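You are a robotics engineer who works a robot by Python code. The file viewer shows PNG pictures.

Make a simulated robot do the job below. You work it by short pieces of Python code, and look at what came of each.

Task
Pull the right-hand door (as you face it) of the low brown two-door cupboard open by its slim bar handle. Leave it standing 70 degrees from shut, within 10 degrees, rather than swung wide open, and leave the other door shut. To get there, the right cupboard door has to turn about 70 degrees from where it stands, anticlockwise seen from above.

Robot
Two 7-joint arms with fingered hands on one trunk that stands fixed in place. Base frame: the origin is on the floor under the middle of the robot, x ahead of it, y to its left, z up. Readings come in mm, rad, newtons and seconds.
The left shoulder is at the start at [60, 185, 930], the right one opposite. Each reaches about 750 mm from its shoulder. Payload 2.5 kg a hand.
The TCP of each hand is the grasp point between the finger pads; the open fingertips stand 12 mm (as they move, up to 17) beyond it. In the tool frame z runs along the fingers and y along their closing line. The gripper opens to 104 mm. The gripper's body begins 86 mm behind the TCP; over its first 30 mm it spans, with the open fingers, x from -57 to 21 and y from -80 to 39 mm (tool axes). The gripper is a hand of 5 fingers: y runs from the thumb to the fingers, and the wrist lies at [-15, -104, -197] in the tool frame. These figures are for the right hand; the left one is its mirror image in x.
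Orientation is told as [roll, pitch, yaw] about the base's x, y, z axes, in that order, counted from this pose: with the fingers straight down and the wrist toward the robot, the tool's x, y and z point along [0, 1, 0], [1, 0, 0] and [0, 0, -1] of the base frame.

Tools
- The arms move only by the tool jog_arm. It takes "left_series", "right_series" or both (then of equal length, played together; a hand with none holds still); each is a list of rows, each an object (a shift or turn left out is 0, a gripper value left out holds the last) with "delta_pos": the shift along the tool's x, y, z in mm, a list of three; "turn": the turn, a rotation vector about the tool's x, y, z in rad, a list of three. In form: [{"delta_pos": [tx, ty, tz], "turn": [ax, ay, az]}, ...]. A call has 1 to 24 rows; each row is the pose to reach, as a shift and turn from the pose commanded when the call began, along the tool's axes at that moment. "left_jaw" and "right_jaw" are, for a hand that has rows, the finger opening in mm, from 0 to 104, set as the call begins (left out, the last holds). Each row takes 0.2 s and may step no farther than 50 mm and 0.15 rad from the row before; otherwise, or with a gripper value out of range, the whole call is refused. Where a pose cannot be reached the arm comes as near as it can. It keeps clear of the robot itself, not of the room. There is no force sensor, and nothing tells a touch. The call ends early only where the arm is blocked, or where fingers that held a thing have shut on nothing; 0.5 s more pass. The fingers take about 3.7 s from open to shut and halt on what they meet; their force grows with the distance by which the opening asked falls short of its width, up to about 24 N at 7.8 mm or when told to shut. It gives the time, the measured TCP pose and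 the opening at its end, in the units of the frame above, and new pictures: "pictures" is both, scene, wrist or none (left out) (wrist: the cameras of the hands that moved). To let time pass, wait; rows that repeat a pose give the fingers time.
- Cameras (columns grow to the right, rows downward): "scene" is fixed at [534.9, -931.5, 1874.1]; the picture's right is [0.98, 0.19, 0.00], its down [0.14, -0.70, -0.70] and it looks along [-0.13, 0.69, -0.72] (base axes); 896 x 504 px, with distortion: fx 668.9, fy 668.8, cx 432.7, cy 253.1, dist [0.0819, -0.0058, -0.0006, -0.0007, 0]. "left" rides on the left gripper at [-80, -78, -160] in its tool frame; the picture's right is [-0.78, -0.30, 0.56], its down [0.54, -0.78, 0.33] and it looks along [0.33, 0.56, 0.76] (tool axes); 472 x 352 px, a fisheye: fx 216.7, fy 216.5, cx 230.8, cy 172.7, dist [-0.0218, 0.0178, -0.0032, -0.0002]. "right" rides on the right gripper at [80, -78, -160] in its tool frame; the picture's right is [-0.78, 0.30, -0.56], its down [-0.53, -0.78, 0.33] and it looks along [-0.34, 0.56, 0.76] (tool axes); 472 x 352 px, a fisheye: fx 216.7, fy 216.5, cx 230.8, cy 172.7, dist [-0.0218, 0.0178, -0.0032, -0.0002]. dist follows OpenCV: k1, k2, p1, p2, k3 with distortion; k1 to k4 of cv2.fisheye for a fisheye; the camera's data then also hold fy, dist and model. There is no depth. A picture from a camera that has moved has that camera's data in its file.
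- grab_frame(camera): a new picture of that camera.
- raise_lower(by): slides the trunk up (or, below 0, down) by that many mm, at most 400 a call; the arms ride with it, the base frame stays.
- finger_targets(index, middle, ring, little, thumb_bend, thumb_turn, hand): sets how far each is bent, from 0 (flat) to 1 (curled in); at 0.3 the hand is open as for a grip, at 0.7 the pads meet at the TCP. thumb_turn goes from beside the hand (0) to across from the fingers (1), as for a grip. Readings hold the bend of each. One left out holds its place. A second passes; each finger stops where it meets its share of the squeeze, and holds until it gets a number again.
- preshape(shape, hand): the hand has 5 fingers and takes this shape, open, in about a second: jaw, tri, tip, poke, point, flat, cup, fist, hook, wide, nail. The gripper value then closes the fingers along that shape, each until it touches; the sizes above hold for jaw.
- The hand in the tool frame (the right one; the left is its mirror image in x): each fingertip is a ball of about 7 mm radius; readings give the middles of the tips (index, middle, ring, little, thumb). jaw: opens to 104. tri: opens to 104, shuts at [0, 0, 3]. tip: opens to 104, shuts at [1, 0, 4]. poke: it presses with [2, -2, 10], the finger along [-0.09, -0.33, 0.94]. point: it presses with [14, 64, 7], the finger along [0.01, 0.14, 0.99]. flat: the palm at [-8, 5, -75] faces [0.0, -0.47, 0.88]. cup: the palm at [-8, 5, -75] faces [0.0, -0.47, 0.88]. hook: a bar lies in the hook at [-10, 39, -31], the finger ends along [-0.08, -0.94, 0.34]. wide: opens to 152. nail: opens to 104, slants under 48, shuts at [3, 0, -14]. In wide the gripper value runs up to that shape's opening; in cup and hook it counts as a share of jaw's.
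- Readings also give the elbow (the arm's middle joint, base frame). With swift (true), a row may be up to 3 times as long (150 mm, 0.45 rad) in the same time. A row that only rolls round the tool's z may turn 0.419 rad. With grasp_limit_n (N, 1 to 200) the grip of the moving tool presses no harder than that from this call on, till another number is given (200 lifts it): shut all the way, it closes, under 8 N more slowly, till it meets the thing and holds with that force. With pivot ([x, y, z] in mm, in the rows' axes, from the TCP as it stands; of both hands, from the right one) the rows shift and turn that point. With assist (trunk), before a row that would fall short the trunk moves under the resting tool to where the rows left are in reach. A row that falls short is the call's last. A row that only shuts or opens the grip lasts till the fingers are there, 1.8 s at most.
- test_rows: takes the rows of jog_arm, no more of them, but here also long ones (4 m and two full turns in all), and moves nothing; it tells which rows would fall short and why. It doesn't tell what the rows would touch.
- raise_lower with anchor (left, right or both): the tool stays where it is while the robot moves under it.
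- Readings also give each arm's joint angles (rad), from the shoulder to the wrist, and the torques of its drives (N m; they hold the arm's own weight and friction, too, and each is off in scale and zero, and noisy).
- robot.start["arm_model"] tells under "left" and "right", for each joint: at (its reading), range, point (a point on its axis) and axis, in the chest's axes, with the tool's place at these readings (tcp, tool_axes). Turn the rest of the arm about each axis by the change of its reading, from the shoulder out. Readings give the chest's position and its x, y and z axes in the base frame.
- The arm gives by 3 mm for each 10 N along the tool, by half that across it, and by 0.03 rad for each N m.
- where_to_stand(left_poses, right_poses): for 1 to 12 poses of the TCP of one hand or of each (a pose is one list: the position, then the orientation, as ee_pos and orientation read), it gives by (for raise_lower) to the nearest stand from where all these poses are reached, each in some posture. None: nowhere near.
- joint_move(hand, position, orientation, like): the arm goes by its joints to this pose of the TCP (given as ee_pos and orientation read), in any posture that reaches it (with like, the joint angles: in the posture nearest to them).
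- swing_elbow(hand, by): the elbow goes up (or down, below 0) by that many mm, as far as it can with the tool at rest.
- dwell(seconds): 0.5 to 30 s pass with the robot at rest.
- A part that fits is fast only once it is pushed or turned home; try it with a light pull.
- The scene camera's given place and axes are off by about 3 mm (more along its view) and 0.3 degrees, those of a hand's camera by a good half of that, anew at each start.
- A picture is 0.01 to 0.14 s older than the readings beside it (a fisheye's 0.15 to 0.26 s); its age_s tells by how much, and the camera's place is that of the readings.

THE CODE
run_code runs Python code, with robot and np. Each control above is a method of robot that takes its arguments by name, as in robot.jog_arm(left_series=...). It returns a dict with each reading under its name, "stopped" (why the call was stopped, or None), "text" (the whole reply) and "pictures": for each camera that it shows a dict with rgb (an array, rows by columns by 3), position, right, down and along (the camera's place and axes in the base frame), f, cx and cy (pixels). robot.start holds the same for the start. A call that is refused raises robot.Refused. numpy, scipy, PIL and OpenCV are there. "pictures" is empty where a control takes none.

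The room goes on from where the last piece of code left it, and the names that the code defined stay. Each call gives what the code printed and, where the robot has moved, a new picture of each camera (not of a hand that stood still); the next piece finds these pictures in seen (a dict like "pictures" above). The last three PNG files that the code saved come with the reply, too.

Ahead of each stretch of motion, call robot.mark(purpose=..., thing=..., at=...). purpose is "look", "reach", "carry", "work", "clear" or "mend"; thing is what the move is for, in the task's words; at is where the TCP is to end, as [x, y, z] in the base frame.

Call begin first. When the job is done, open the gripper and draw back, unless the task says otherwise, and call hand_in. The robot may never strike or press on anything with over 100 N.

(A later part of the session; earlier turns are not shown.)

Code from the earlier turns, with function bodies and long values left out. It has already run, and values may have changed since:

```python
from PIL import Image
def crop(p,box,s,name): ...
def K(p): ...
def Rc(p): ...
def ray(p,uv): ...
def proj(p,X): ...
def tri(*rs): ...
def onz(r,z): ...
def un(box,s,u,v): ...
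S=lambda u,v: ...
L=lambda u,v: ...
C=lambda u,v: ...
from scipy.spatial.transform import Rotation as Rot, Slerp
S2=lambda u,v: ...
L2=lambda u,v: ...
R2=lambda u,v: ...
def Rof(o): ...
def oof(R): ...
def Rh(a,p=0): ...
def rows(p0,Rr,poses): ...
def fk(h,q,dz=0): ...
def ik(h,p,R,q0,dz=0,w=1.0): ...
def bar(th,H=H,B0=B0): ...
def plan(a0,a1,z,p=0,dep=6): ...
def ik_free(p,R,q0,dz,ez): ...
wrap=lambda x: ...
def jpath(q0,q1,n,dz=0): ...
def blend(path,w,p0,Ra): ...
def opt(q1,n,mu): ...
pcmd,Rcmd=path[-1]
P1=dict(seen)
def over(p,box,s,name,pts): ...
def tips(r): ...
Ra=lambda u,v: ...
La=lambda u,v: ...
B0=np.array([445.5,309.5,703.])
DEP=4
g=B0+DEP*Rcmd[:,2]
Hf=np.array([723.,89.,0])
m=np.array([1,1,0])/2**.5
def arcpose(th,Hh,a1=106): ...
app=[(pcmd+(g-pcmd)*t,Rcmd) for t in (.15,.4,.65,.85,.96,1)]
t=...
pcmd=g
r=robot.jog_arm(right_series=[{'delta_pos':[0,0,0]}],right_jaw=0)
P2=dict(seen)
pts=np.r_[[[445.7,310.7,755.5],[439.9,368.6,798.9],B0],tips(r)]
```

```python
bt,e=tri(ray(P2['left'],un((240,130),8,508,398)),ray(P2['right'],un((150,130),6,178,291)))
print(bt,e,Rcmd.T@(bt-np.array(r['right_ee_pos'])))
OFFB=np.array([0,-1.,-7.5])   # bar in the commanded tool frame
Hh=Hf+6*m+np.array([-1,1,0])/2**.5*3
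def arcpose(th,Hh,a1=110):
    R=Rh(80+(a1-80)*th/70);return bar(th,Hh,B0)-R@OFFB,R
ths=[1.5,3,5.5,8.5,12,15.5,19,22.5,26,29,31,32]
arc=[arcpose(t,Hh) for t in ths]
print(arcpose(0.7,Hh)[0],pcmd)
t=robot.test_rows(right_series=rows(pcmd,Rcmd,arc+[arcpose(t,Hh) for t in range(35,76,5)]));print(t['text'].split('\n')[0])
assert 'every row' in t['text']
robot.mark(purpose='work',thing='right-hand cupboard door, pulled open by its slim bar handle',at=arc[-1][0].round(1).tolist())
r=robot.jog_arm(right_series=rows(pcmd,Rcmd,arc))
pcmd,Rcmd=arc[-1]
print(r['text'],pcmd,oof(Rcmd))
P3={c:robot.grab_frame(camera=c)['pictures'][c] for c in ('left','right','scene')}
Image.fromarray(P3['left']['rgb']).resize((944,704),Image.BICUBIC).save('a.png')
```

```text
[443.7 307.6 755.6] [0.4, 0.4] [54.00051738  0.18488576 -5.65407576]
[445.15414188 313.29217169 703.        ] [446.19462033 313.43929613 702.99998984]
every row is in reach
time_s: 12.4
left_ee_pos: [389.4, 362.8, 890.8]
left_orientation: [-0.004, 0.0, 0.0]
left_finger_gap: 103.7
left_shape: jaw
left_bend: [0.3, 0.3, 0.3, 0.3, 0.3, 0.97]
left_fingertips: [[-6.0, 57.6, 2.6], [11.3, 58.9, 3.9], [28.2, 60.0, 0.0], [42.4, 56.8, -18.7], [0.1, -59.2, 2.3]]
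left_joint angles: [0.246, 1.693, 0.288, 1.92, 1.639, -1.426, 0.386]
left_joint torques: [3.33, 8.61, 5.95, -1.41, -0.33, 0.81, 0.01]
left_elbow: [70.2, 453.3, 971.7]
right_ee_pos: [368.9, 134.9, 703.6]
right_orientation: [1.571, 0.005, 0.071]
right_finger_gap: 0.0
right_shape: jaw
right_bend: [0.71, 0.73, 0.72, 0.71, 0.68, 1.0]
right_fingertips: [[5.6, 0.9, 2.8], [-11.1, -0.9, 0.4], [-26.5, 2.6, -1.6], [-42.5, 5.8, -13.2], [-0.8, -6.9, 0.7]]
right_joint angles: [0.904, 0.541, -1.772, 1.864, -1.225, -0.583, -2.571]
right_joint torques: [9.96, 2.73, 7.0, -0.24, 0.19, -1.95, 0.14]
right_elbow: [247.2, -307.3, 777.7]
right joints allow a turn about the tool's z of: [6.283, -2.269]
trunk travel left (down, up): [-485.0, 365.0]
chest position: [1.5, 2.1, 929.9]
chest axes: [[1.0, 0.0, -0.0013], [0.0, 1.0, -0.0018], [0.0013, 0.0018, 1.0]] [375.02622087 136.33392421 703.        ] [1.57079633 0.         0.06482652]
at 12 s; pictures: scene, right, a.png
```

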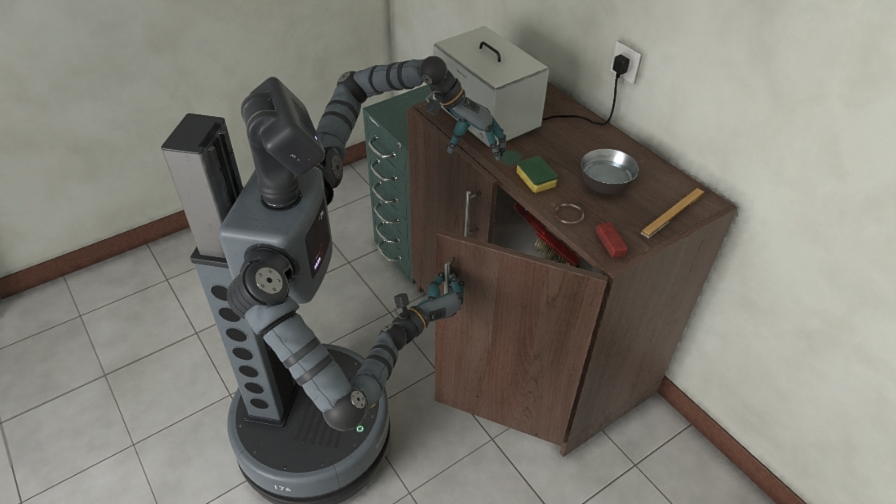

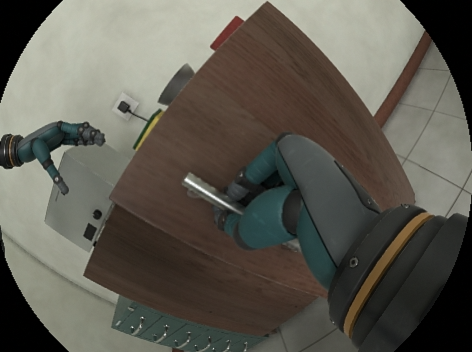

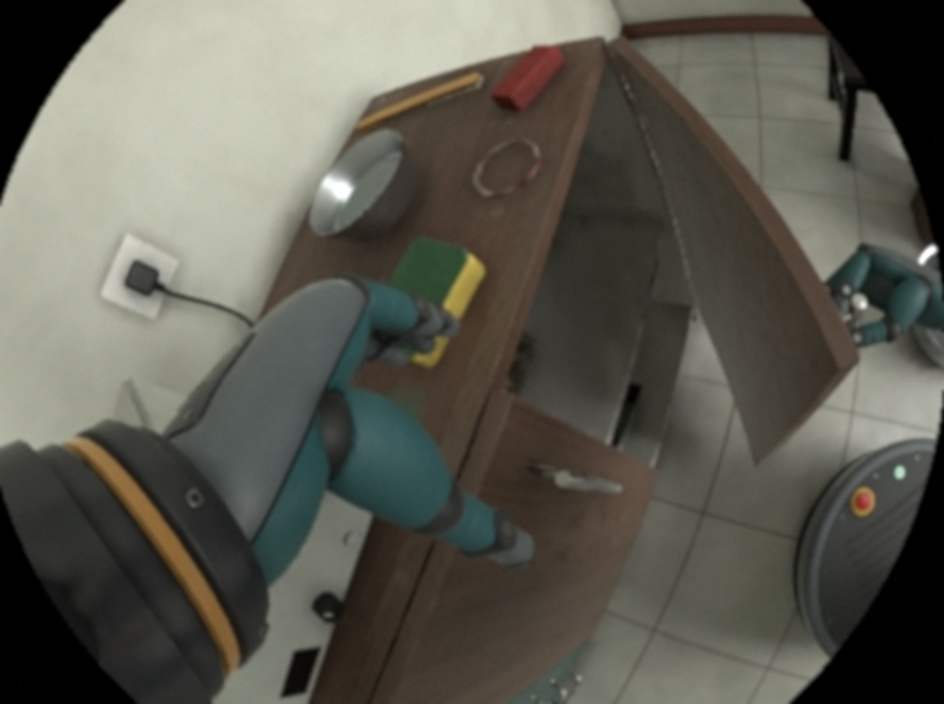

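```python
crop(P3['right'],(90,130,250,290),6,'a.png')
crop(P3['left'],(380,110,470,200),10,'b.png')
crop(P3['scene'],(420,215,630,305),5,'c.png')
```

```text
at 12 s; pictures: a.png, b.png, c.png
```

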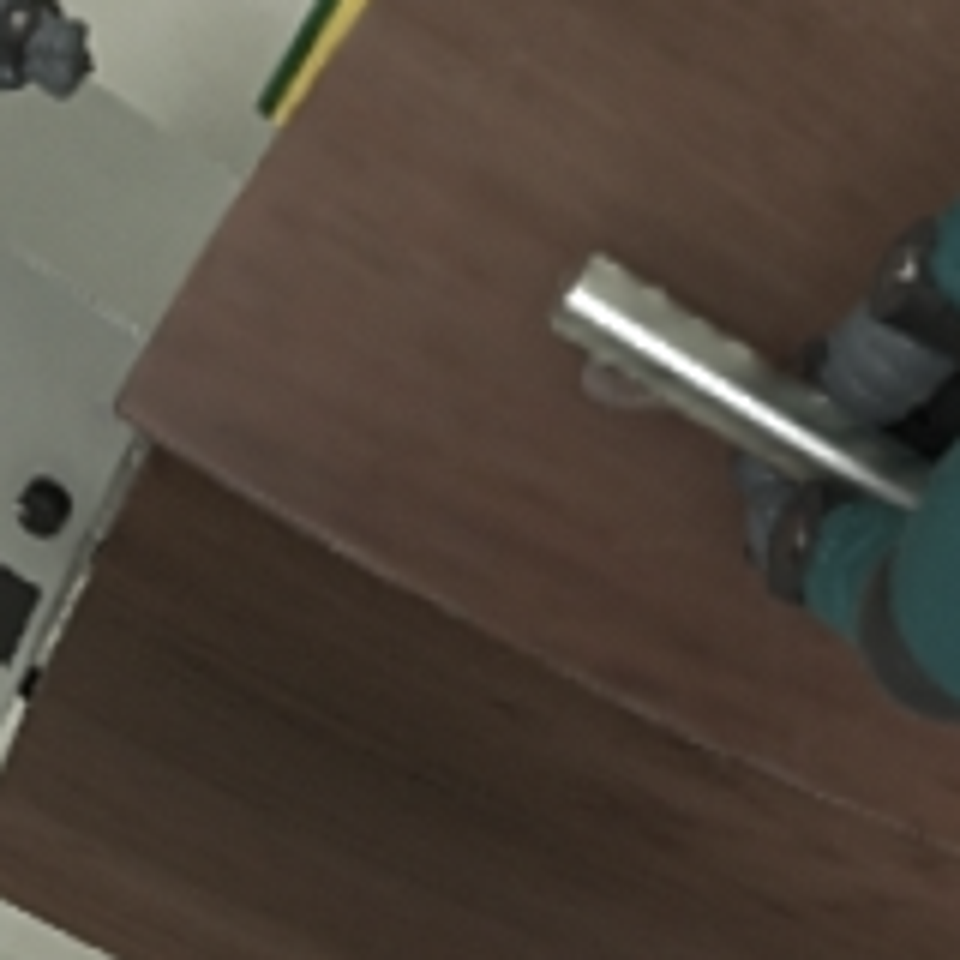

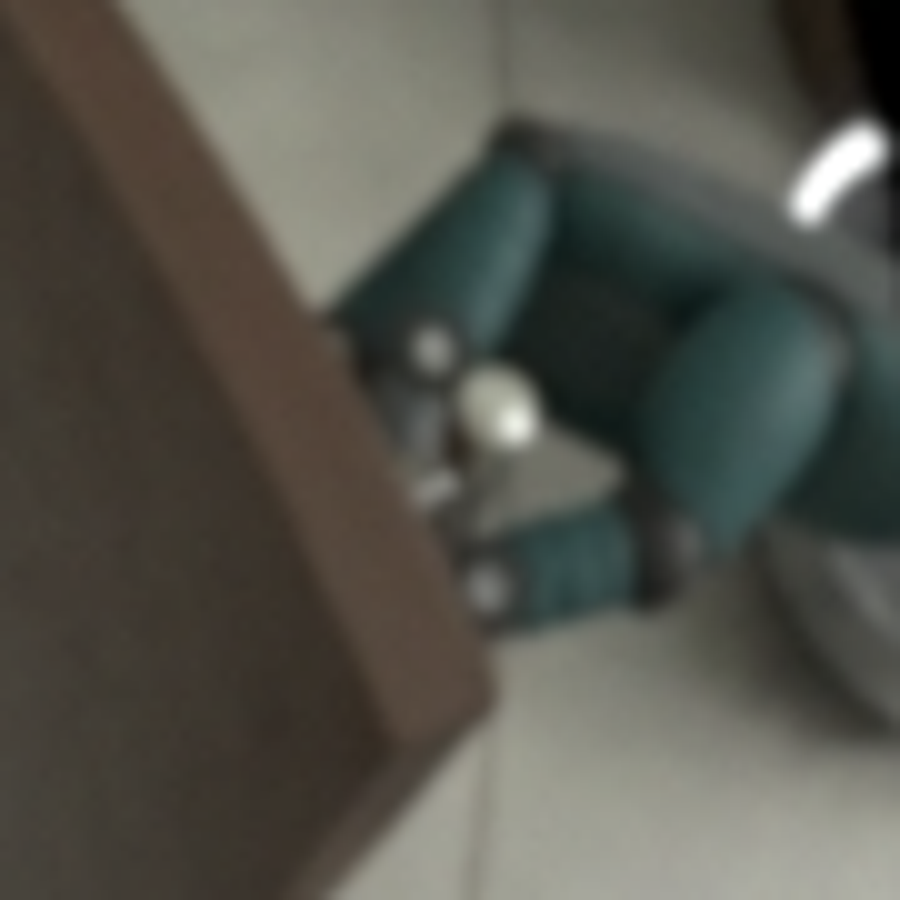

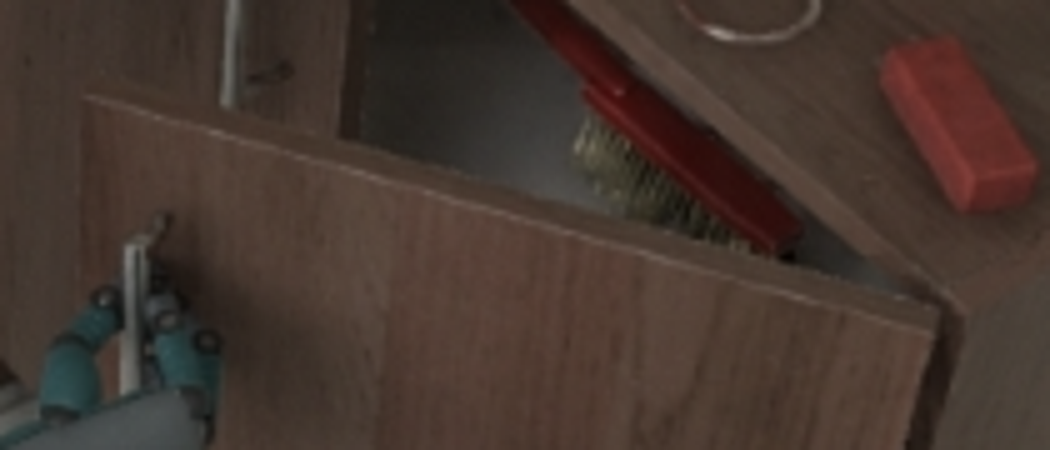

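```python
Rb=lambda u,v: ray(P3['right'],un((90,130),6,u,v))
Lb=lambda u,v: ray(P3['left'],un((380,110),10,u,v))
Sb=lambda u,v: ray(P3['scene'],un((420,215),5,u,v))
b1,e=tri(Rb(575,287),Lb(500,408));print('bar',b1,e,'in tool',Rof(r['right_orientation']).T@(b1-r['right_ee_pos']))
c1,e=tri(Rb(117,406),Lb(498,700));print('corner',c1,e)
f1,h1=onz(Sb(85,96),798),onz(Sb(930,333),798)
f0,h0=onz(S(652,240),798),onz(S2(380,445),798)
ang=lambda v:np.degrees(np.arctan2(v[1],v[0]))%360
print(f0,h0,f1,h1,ang(f0-h0),ang(f1-h1))
th=ang(f1-h1)-ang(f0-h0);print(th)
def center(a,b,th):
    M=Rot.from_euler('z',th,degrees=True).as_matrix()[:2,:2];return np.linalg.solve(np.eye(2)-M,b[:2]-M@a[:2])
print(center(np.array([445.7,310.7]),b1,th),center(np.array([440.9,367.6]),c1,th),center(h0,h1,th),center(f0,f1,th))
for Hx in (Hh,Hf,np.array([720,86,0]),np.array([718,83,0])):
    print(Hx,np.linalg.norm(np.array([445.7,310.7])-Hx[:2]),np.linalg.norm(bt[:2]-Hx[:2]),np.linalg.norm((b1-Hx)[:2]),ang(b1-Hx)-ang(B0-Hx))
```

```text
bar [370.4 121.9 753.5] [1.2, 1.2] in tool [ 49.90490794   0.32448998 -13.06349379]
corner [334.8 170.9 799. ] [1.0, 1.0]
[435.9 363.9 798. ] [717.8  86.5 798. ] [331.8 161.4 798. ] [715.6  86.4 798. ] 135.4609788029854 168.9429258942613
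33.481947091275885
[721.88600995  91.13129476] [714.81791926  92.88347111] [716.8662267  82.7930126] [720.45906787  89.60800511]
[725.12132034  95.36396103   0.        ] 352.7688817647259 352.4799225222617 355.71249130507016 33.1669334149704
[723.  89.   0.] 355.02982973265784 354.67513304431145 354.13157159451345 33.139808646938064
[720  86   0] 354.5850814684679 354.1867445289279 351.4384298849516 33.28966152746551
[718  83   0] 354.95715234377235 354.5217200680376 349.76988149353286 33.347694142031116
at 12 s; pictures: none, as the robot has not moved
```

```python
Hh=np.array([723.,90.,0]);OFFB=np.array([0,1.,-10.])
ths=[33.5,35.5,38,41,44.5,48,51.5,55,58.5,61.5,64,66,67.6,68.8,69.6,70]
arc=[arcpose(t,Hh) for t in ths]
pe,Re=arc[-1]
t=robot.test_rows(right_series=rows(pcmd,Rcmd,arc+[(pe-100*Re[:,2],Re)]));print(t['text'].split('\n')[0])
assert 'every row' in t['text']
robot.mark(purpose='work',thing='right-hand cupboard door, pulled open by its slim bar handle',at=pe.round(1).tolist())
r=robot.jog_arm(right_series=rows(pcmd,Rcmd,arc))
pcmd,Rcmd=arc[-1]
print(r['text'],pcmd,oof(Rcmd))
P4={c:robot.grab_frame(camera=c)['pictures'][c] for c in ('left','right','scene')}
crop(P4['scene'],(400,250,640,400),4,'a.png')
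```

```text
every row is in reach
time_s: 16.1
left_ee_pos: [390.0, 362.6, 890.6]
left_orientation: [-0.002, 0.0, 0.0]
left_finger_gap: 103.7
left_shape: jaw
left_bend: [0.3, 0.3, 0.3, 0.3, 0.3, 0.97]
left_fingertips: [[-6.0, 57.6, 2.6], [11.3, 58.9, 3.9], [28.2, 60.0, 0.0], [42.4, 56.8, -18.7], [0.1, -59.2, 2.3]]
left_joint angles: [0.262, 1.676, 0.286, 1.923, 1.627, -1.442, 0.386]
left_joint torques: [3.26, 8.62, 5.86, -1.37, -0.34, 0.82, 0.0]
left_elbow: [70.1, 453.2, 968.7]
right_ee_pos: [417.4, -87.5, 703.8]
right_orientation: [1.568, 0.001, 0.35]
right_finger_gap: 0.0
right_shape: jaw
right_bend: [0.7, 0.72, 0.72, 0.7, 0.7, 1.0]
right_fingertips: [[6.4, 1.6, 4.1], [-10.1, -1.2, 1.9], [-26.5, 2.6, -1.6], [-42.8, 10.3, -12.9], [-0.5, -4.8, 0.8]]
right_joint angles: [1.353, 0.906, -2.225, 1.429, -2.449, -1.023, -1.054]
right_joint torques: [8.11, 2.04, 3.3, 0.13, 0.12, -1.08, -0.09]
right_elbow: [230.6, -387.8, 877.7]
right joints allow a turn about the tool's z of: [0.873, -1.047]
trunk travel left (down, up): [-485.0, 365.0]
chest position: [2.6, 1.1, 930.4]
chest axes: [[1.0, 0.0, -0.0033], [0.0, 1.0, -0.001], [0.0033, 0.001, 1.0]] [417.46698591 -86.63637474 703.        ] [1.57079633 0.         0.34906585]
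at 16 s; pictures: scene, right, a.png
```

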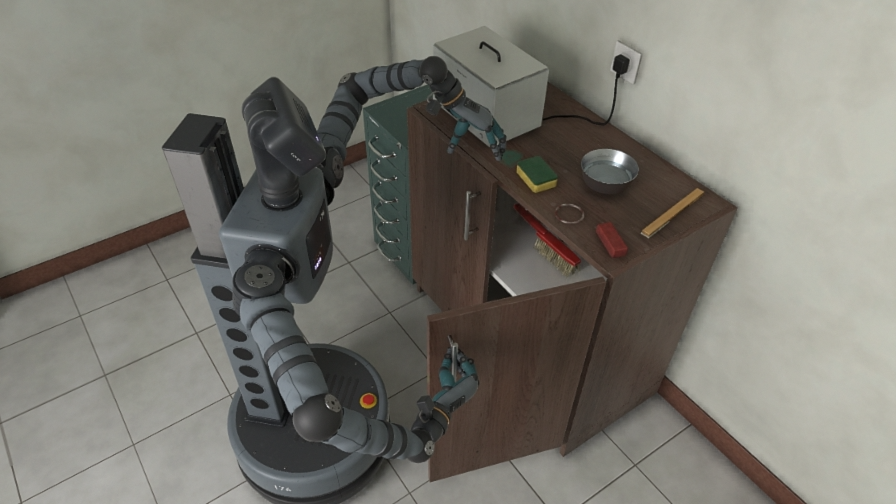

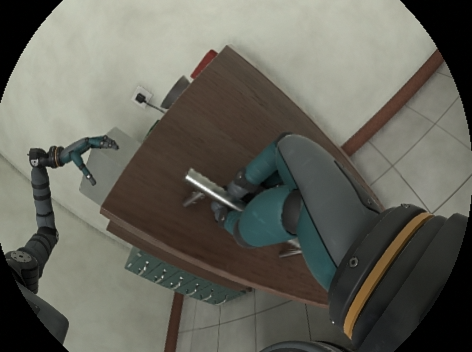

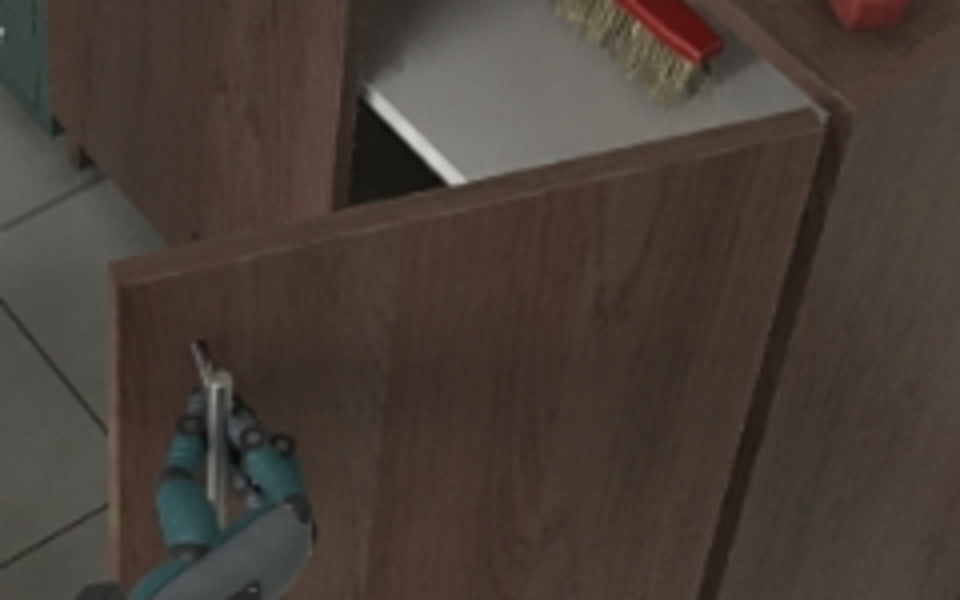

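```python
Sc=lambda u,v: ray(P4['scene'],un((400,250),4,u,v))
f2,h2=onz(Sc(119,287),798),onz(Sc(822,128),798)
a=ang(f2-h2)-ang(f0-h0);print(f2,h2,a)
assert abs(a-70)<4
back=[{'delta_pos':[0,0,-d]} for d in (8,24,46,70,90,100)]
print(robot.test_rows(right_series=back)['text'].split('\n')[0])
robot.mark(purpose='clear',thing='slim bar handle of the right-hand cupboard door',at=(pcmd-100*Rcmd[:,2]).round(1).tolist())
r=robot.jog_arm(right_series=[{'delta_pos':[0,0,0]}],right_jaw=48)
print(r['stopped'],r['right_finger_gap'],r['right_fingertips'])
assert r['right_finger_gap']>35
r=robot.jog_arm(right_series=back,right_jaw=80)
print(r['text'])
P5={c:robot.grab_frame(camera=c)['pictures'][c] for c in ('left','scene')}
crop(P5['scene'],(400,250,640,400),4,'a.png')
```

```text
[365.3 -94.  798. ] [714.6  85.  798. ] 71.67204975956327
every row is in reach
None 47.7 [[5.8, 30.4, 4.3], [-11.3, 31.2, 3.6], [-28.1, 31.2, -0.5], [-42.1, 34.1, -11.9], [0.7, -32.4, 3.2]]
time_s: 19.6
left_ee_pos: [389.8, 362.3, 890.9]
left_orientation: [-0.002, 0.0, 0.0]
left_finger_gap: 103.7
left_shape: jaw
left_bend: [0.3, 0.3, 0.3, 0.3, 0.3, 0.97]
left_fingertips: [[-6.0, 57.6, 2.6], [11.3, 58.9, 3.9], [28.2, 60.0, 0.0], [42.4, 56.8, -18.7], [0.1, -59.2, 2.3]]
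left_joint angles: [0.26, 1.677, 0.286, 1.923, 1.628, -1.442, 0.386]
left_joint torques: [3.76, 8.06, 5.91, -1.21, -0.35, 0.73, 0.0]
left_elbow: [68.6, 452.2, 966.9]
right_ee_pos: [451.7, -182.8, 704.9]
right_orientation: [1.571, 0.0, 0.347]
right_finger_gap: 82.5
right_shape: jaw
right_bend: [0.39, 0.39, 0.39, 0.41, 0.38, 0.99]
right_fingertips: [[5.8, 46.9, 4.0], [-10.8, 47.3, 4.1], [-28.1, 46.9, -0.1], [-41.6, 47.3, -13.5], [-0.4, -48.0, 2.7]]
right_joint angles: [1.325, 0.864, -2.29, 0.977, -2.478, -1.388, -0.846]
right_joint torques: [8.84, 1.26, 3.53, -1.66, 0.92, -0.89, -0.08]
right_elbow: [239.8, -379.4, 872.9]
right joints allow a turn about the tool's z of: [0.873, -0.524]
trunk travel left (down, up): [-485.0, 365.0]
chest position: [2.3, 0.6, 930.1]
chest axes: [[1.0, 0.0, -0.003], [0.0, 1.0, -0.0004], [0.003, 0.0004, 1.0]]
at 20 s; pictures: scene, right, a.png
```

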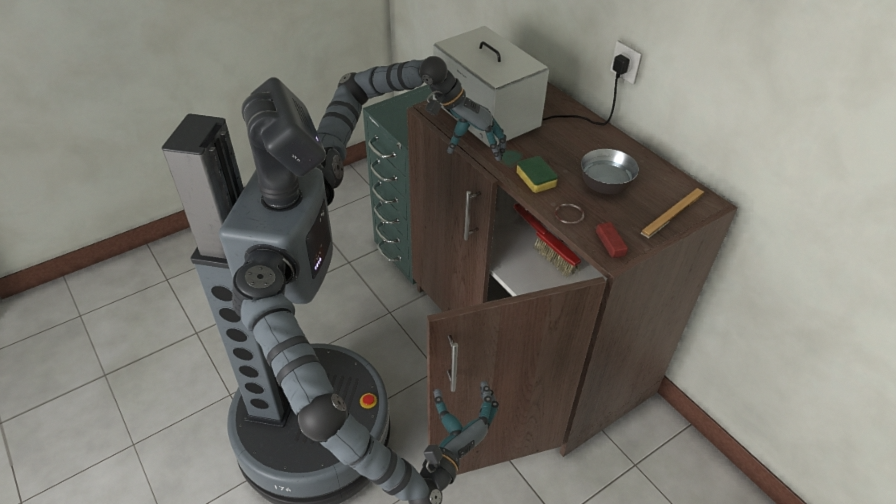

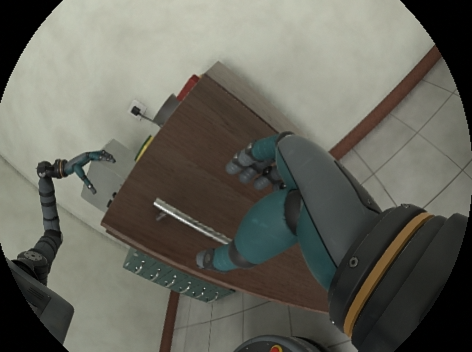

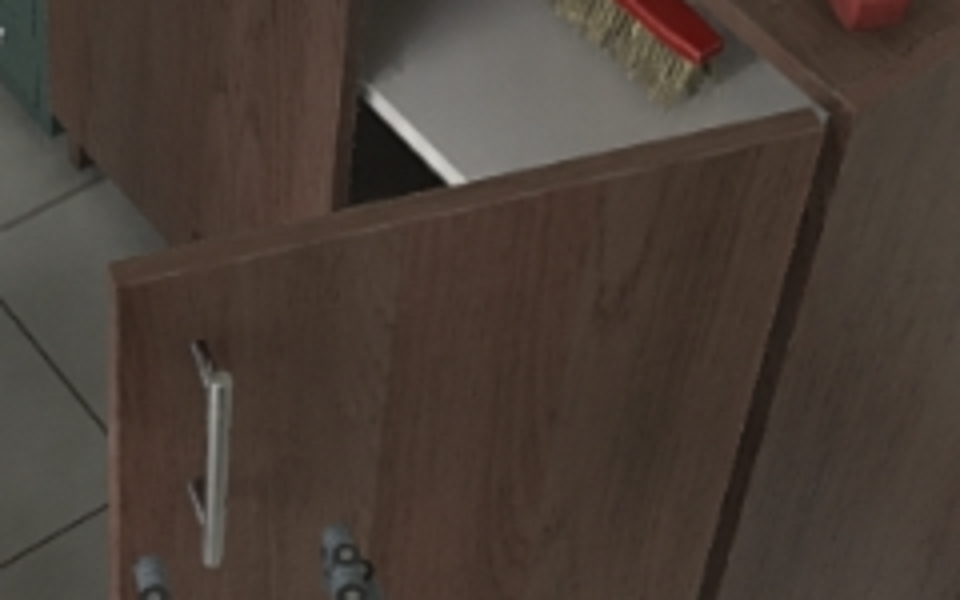

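Request:
hand_in()

```text
Handed in.
```

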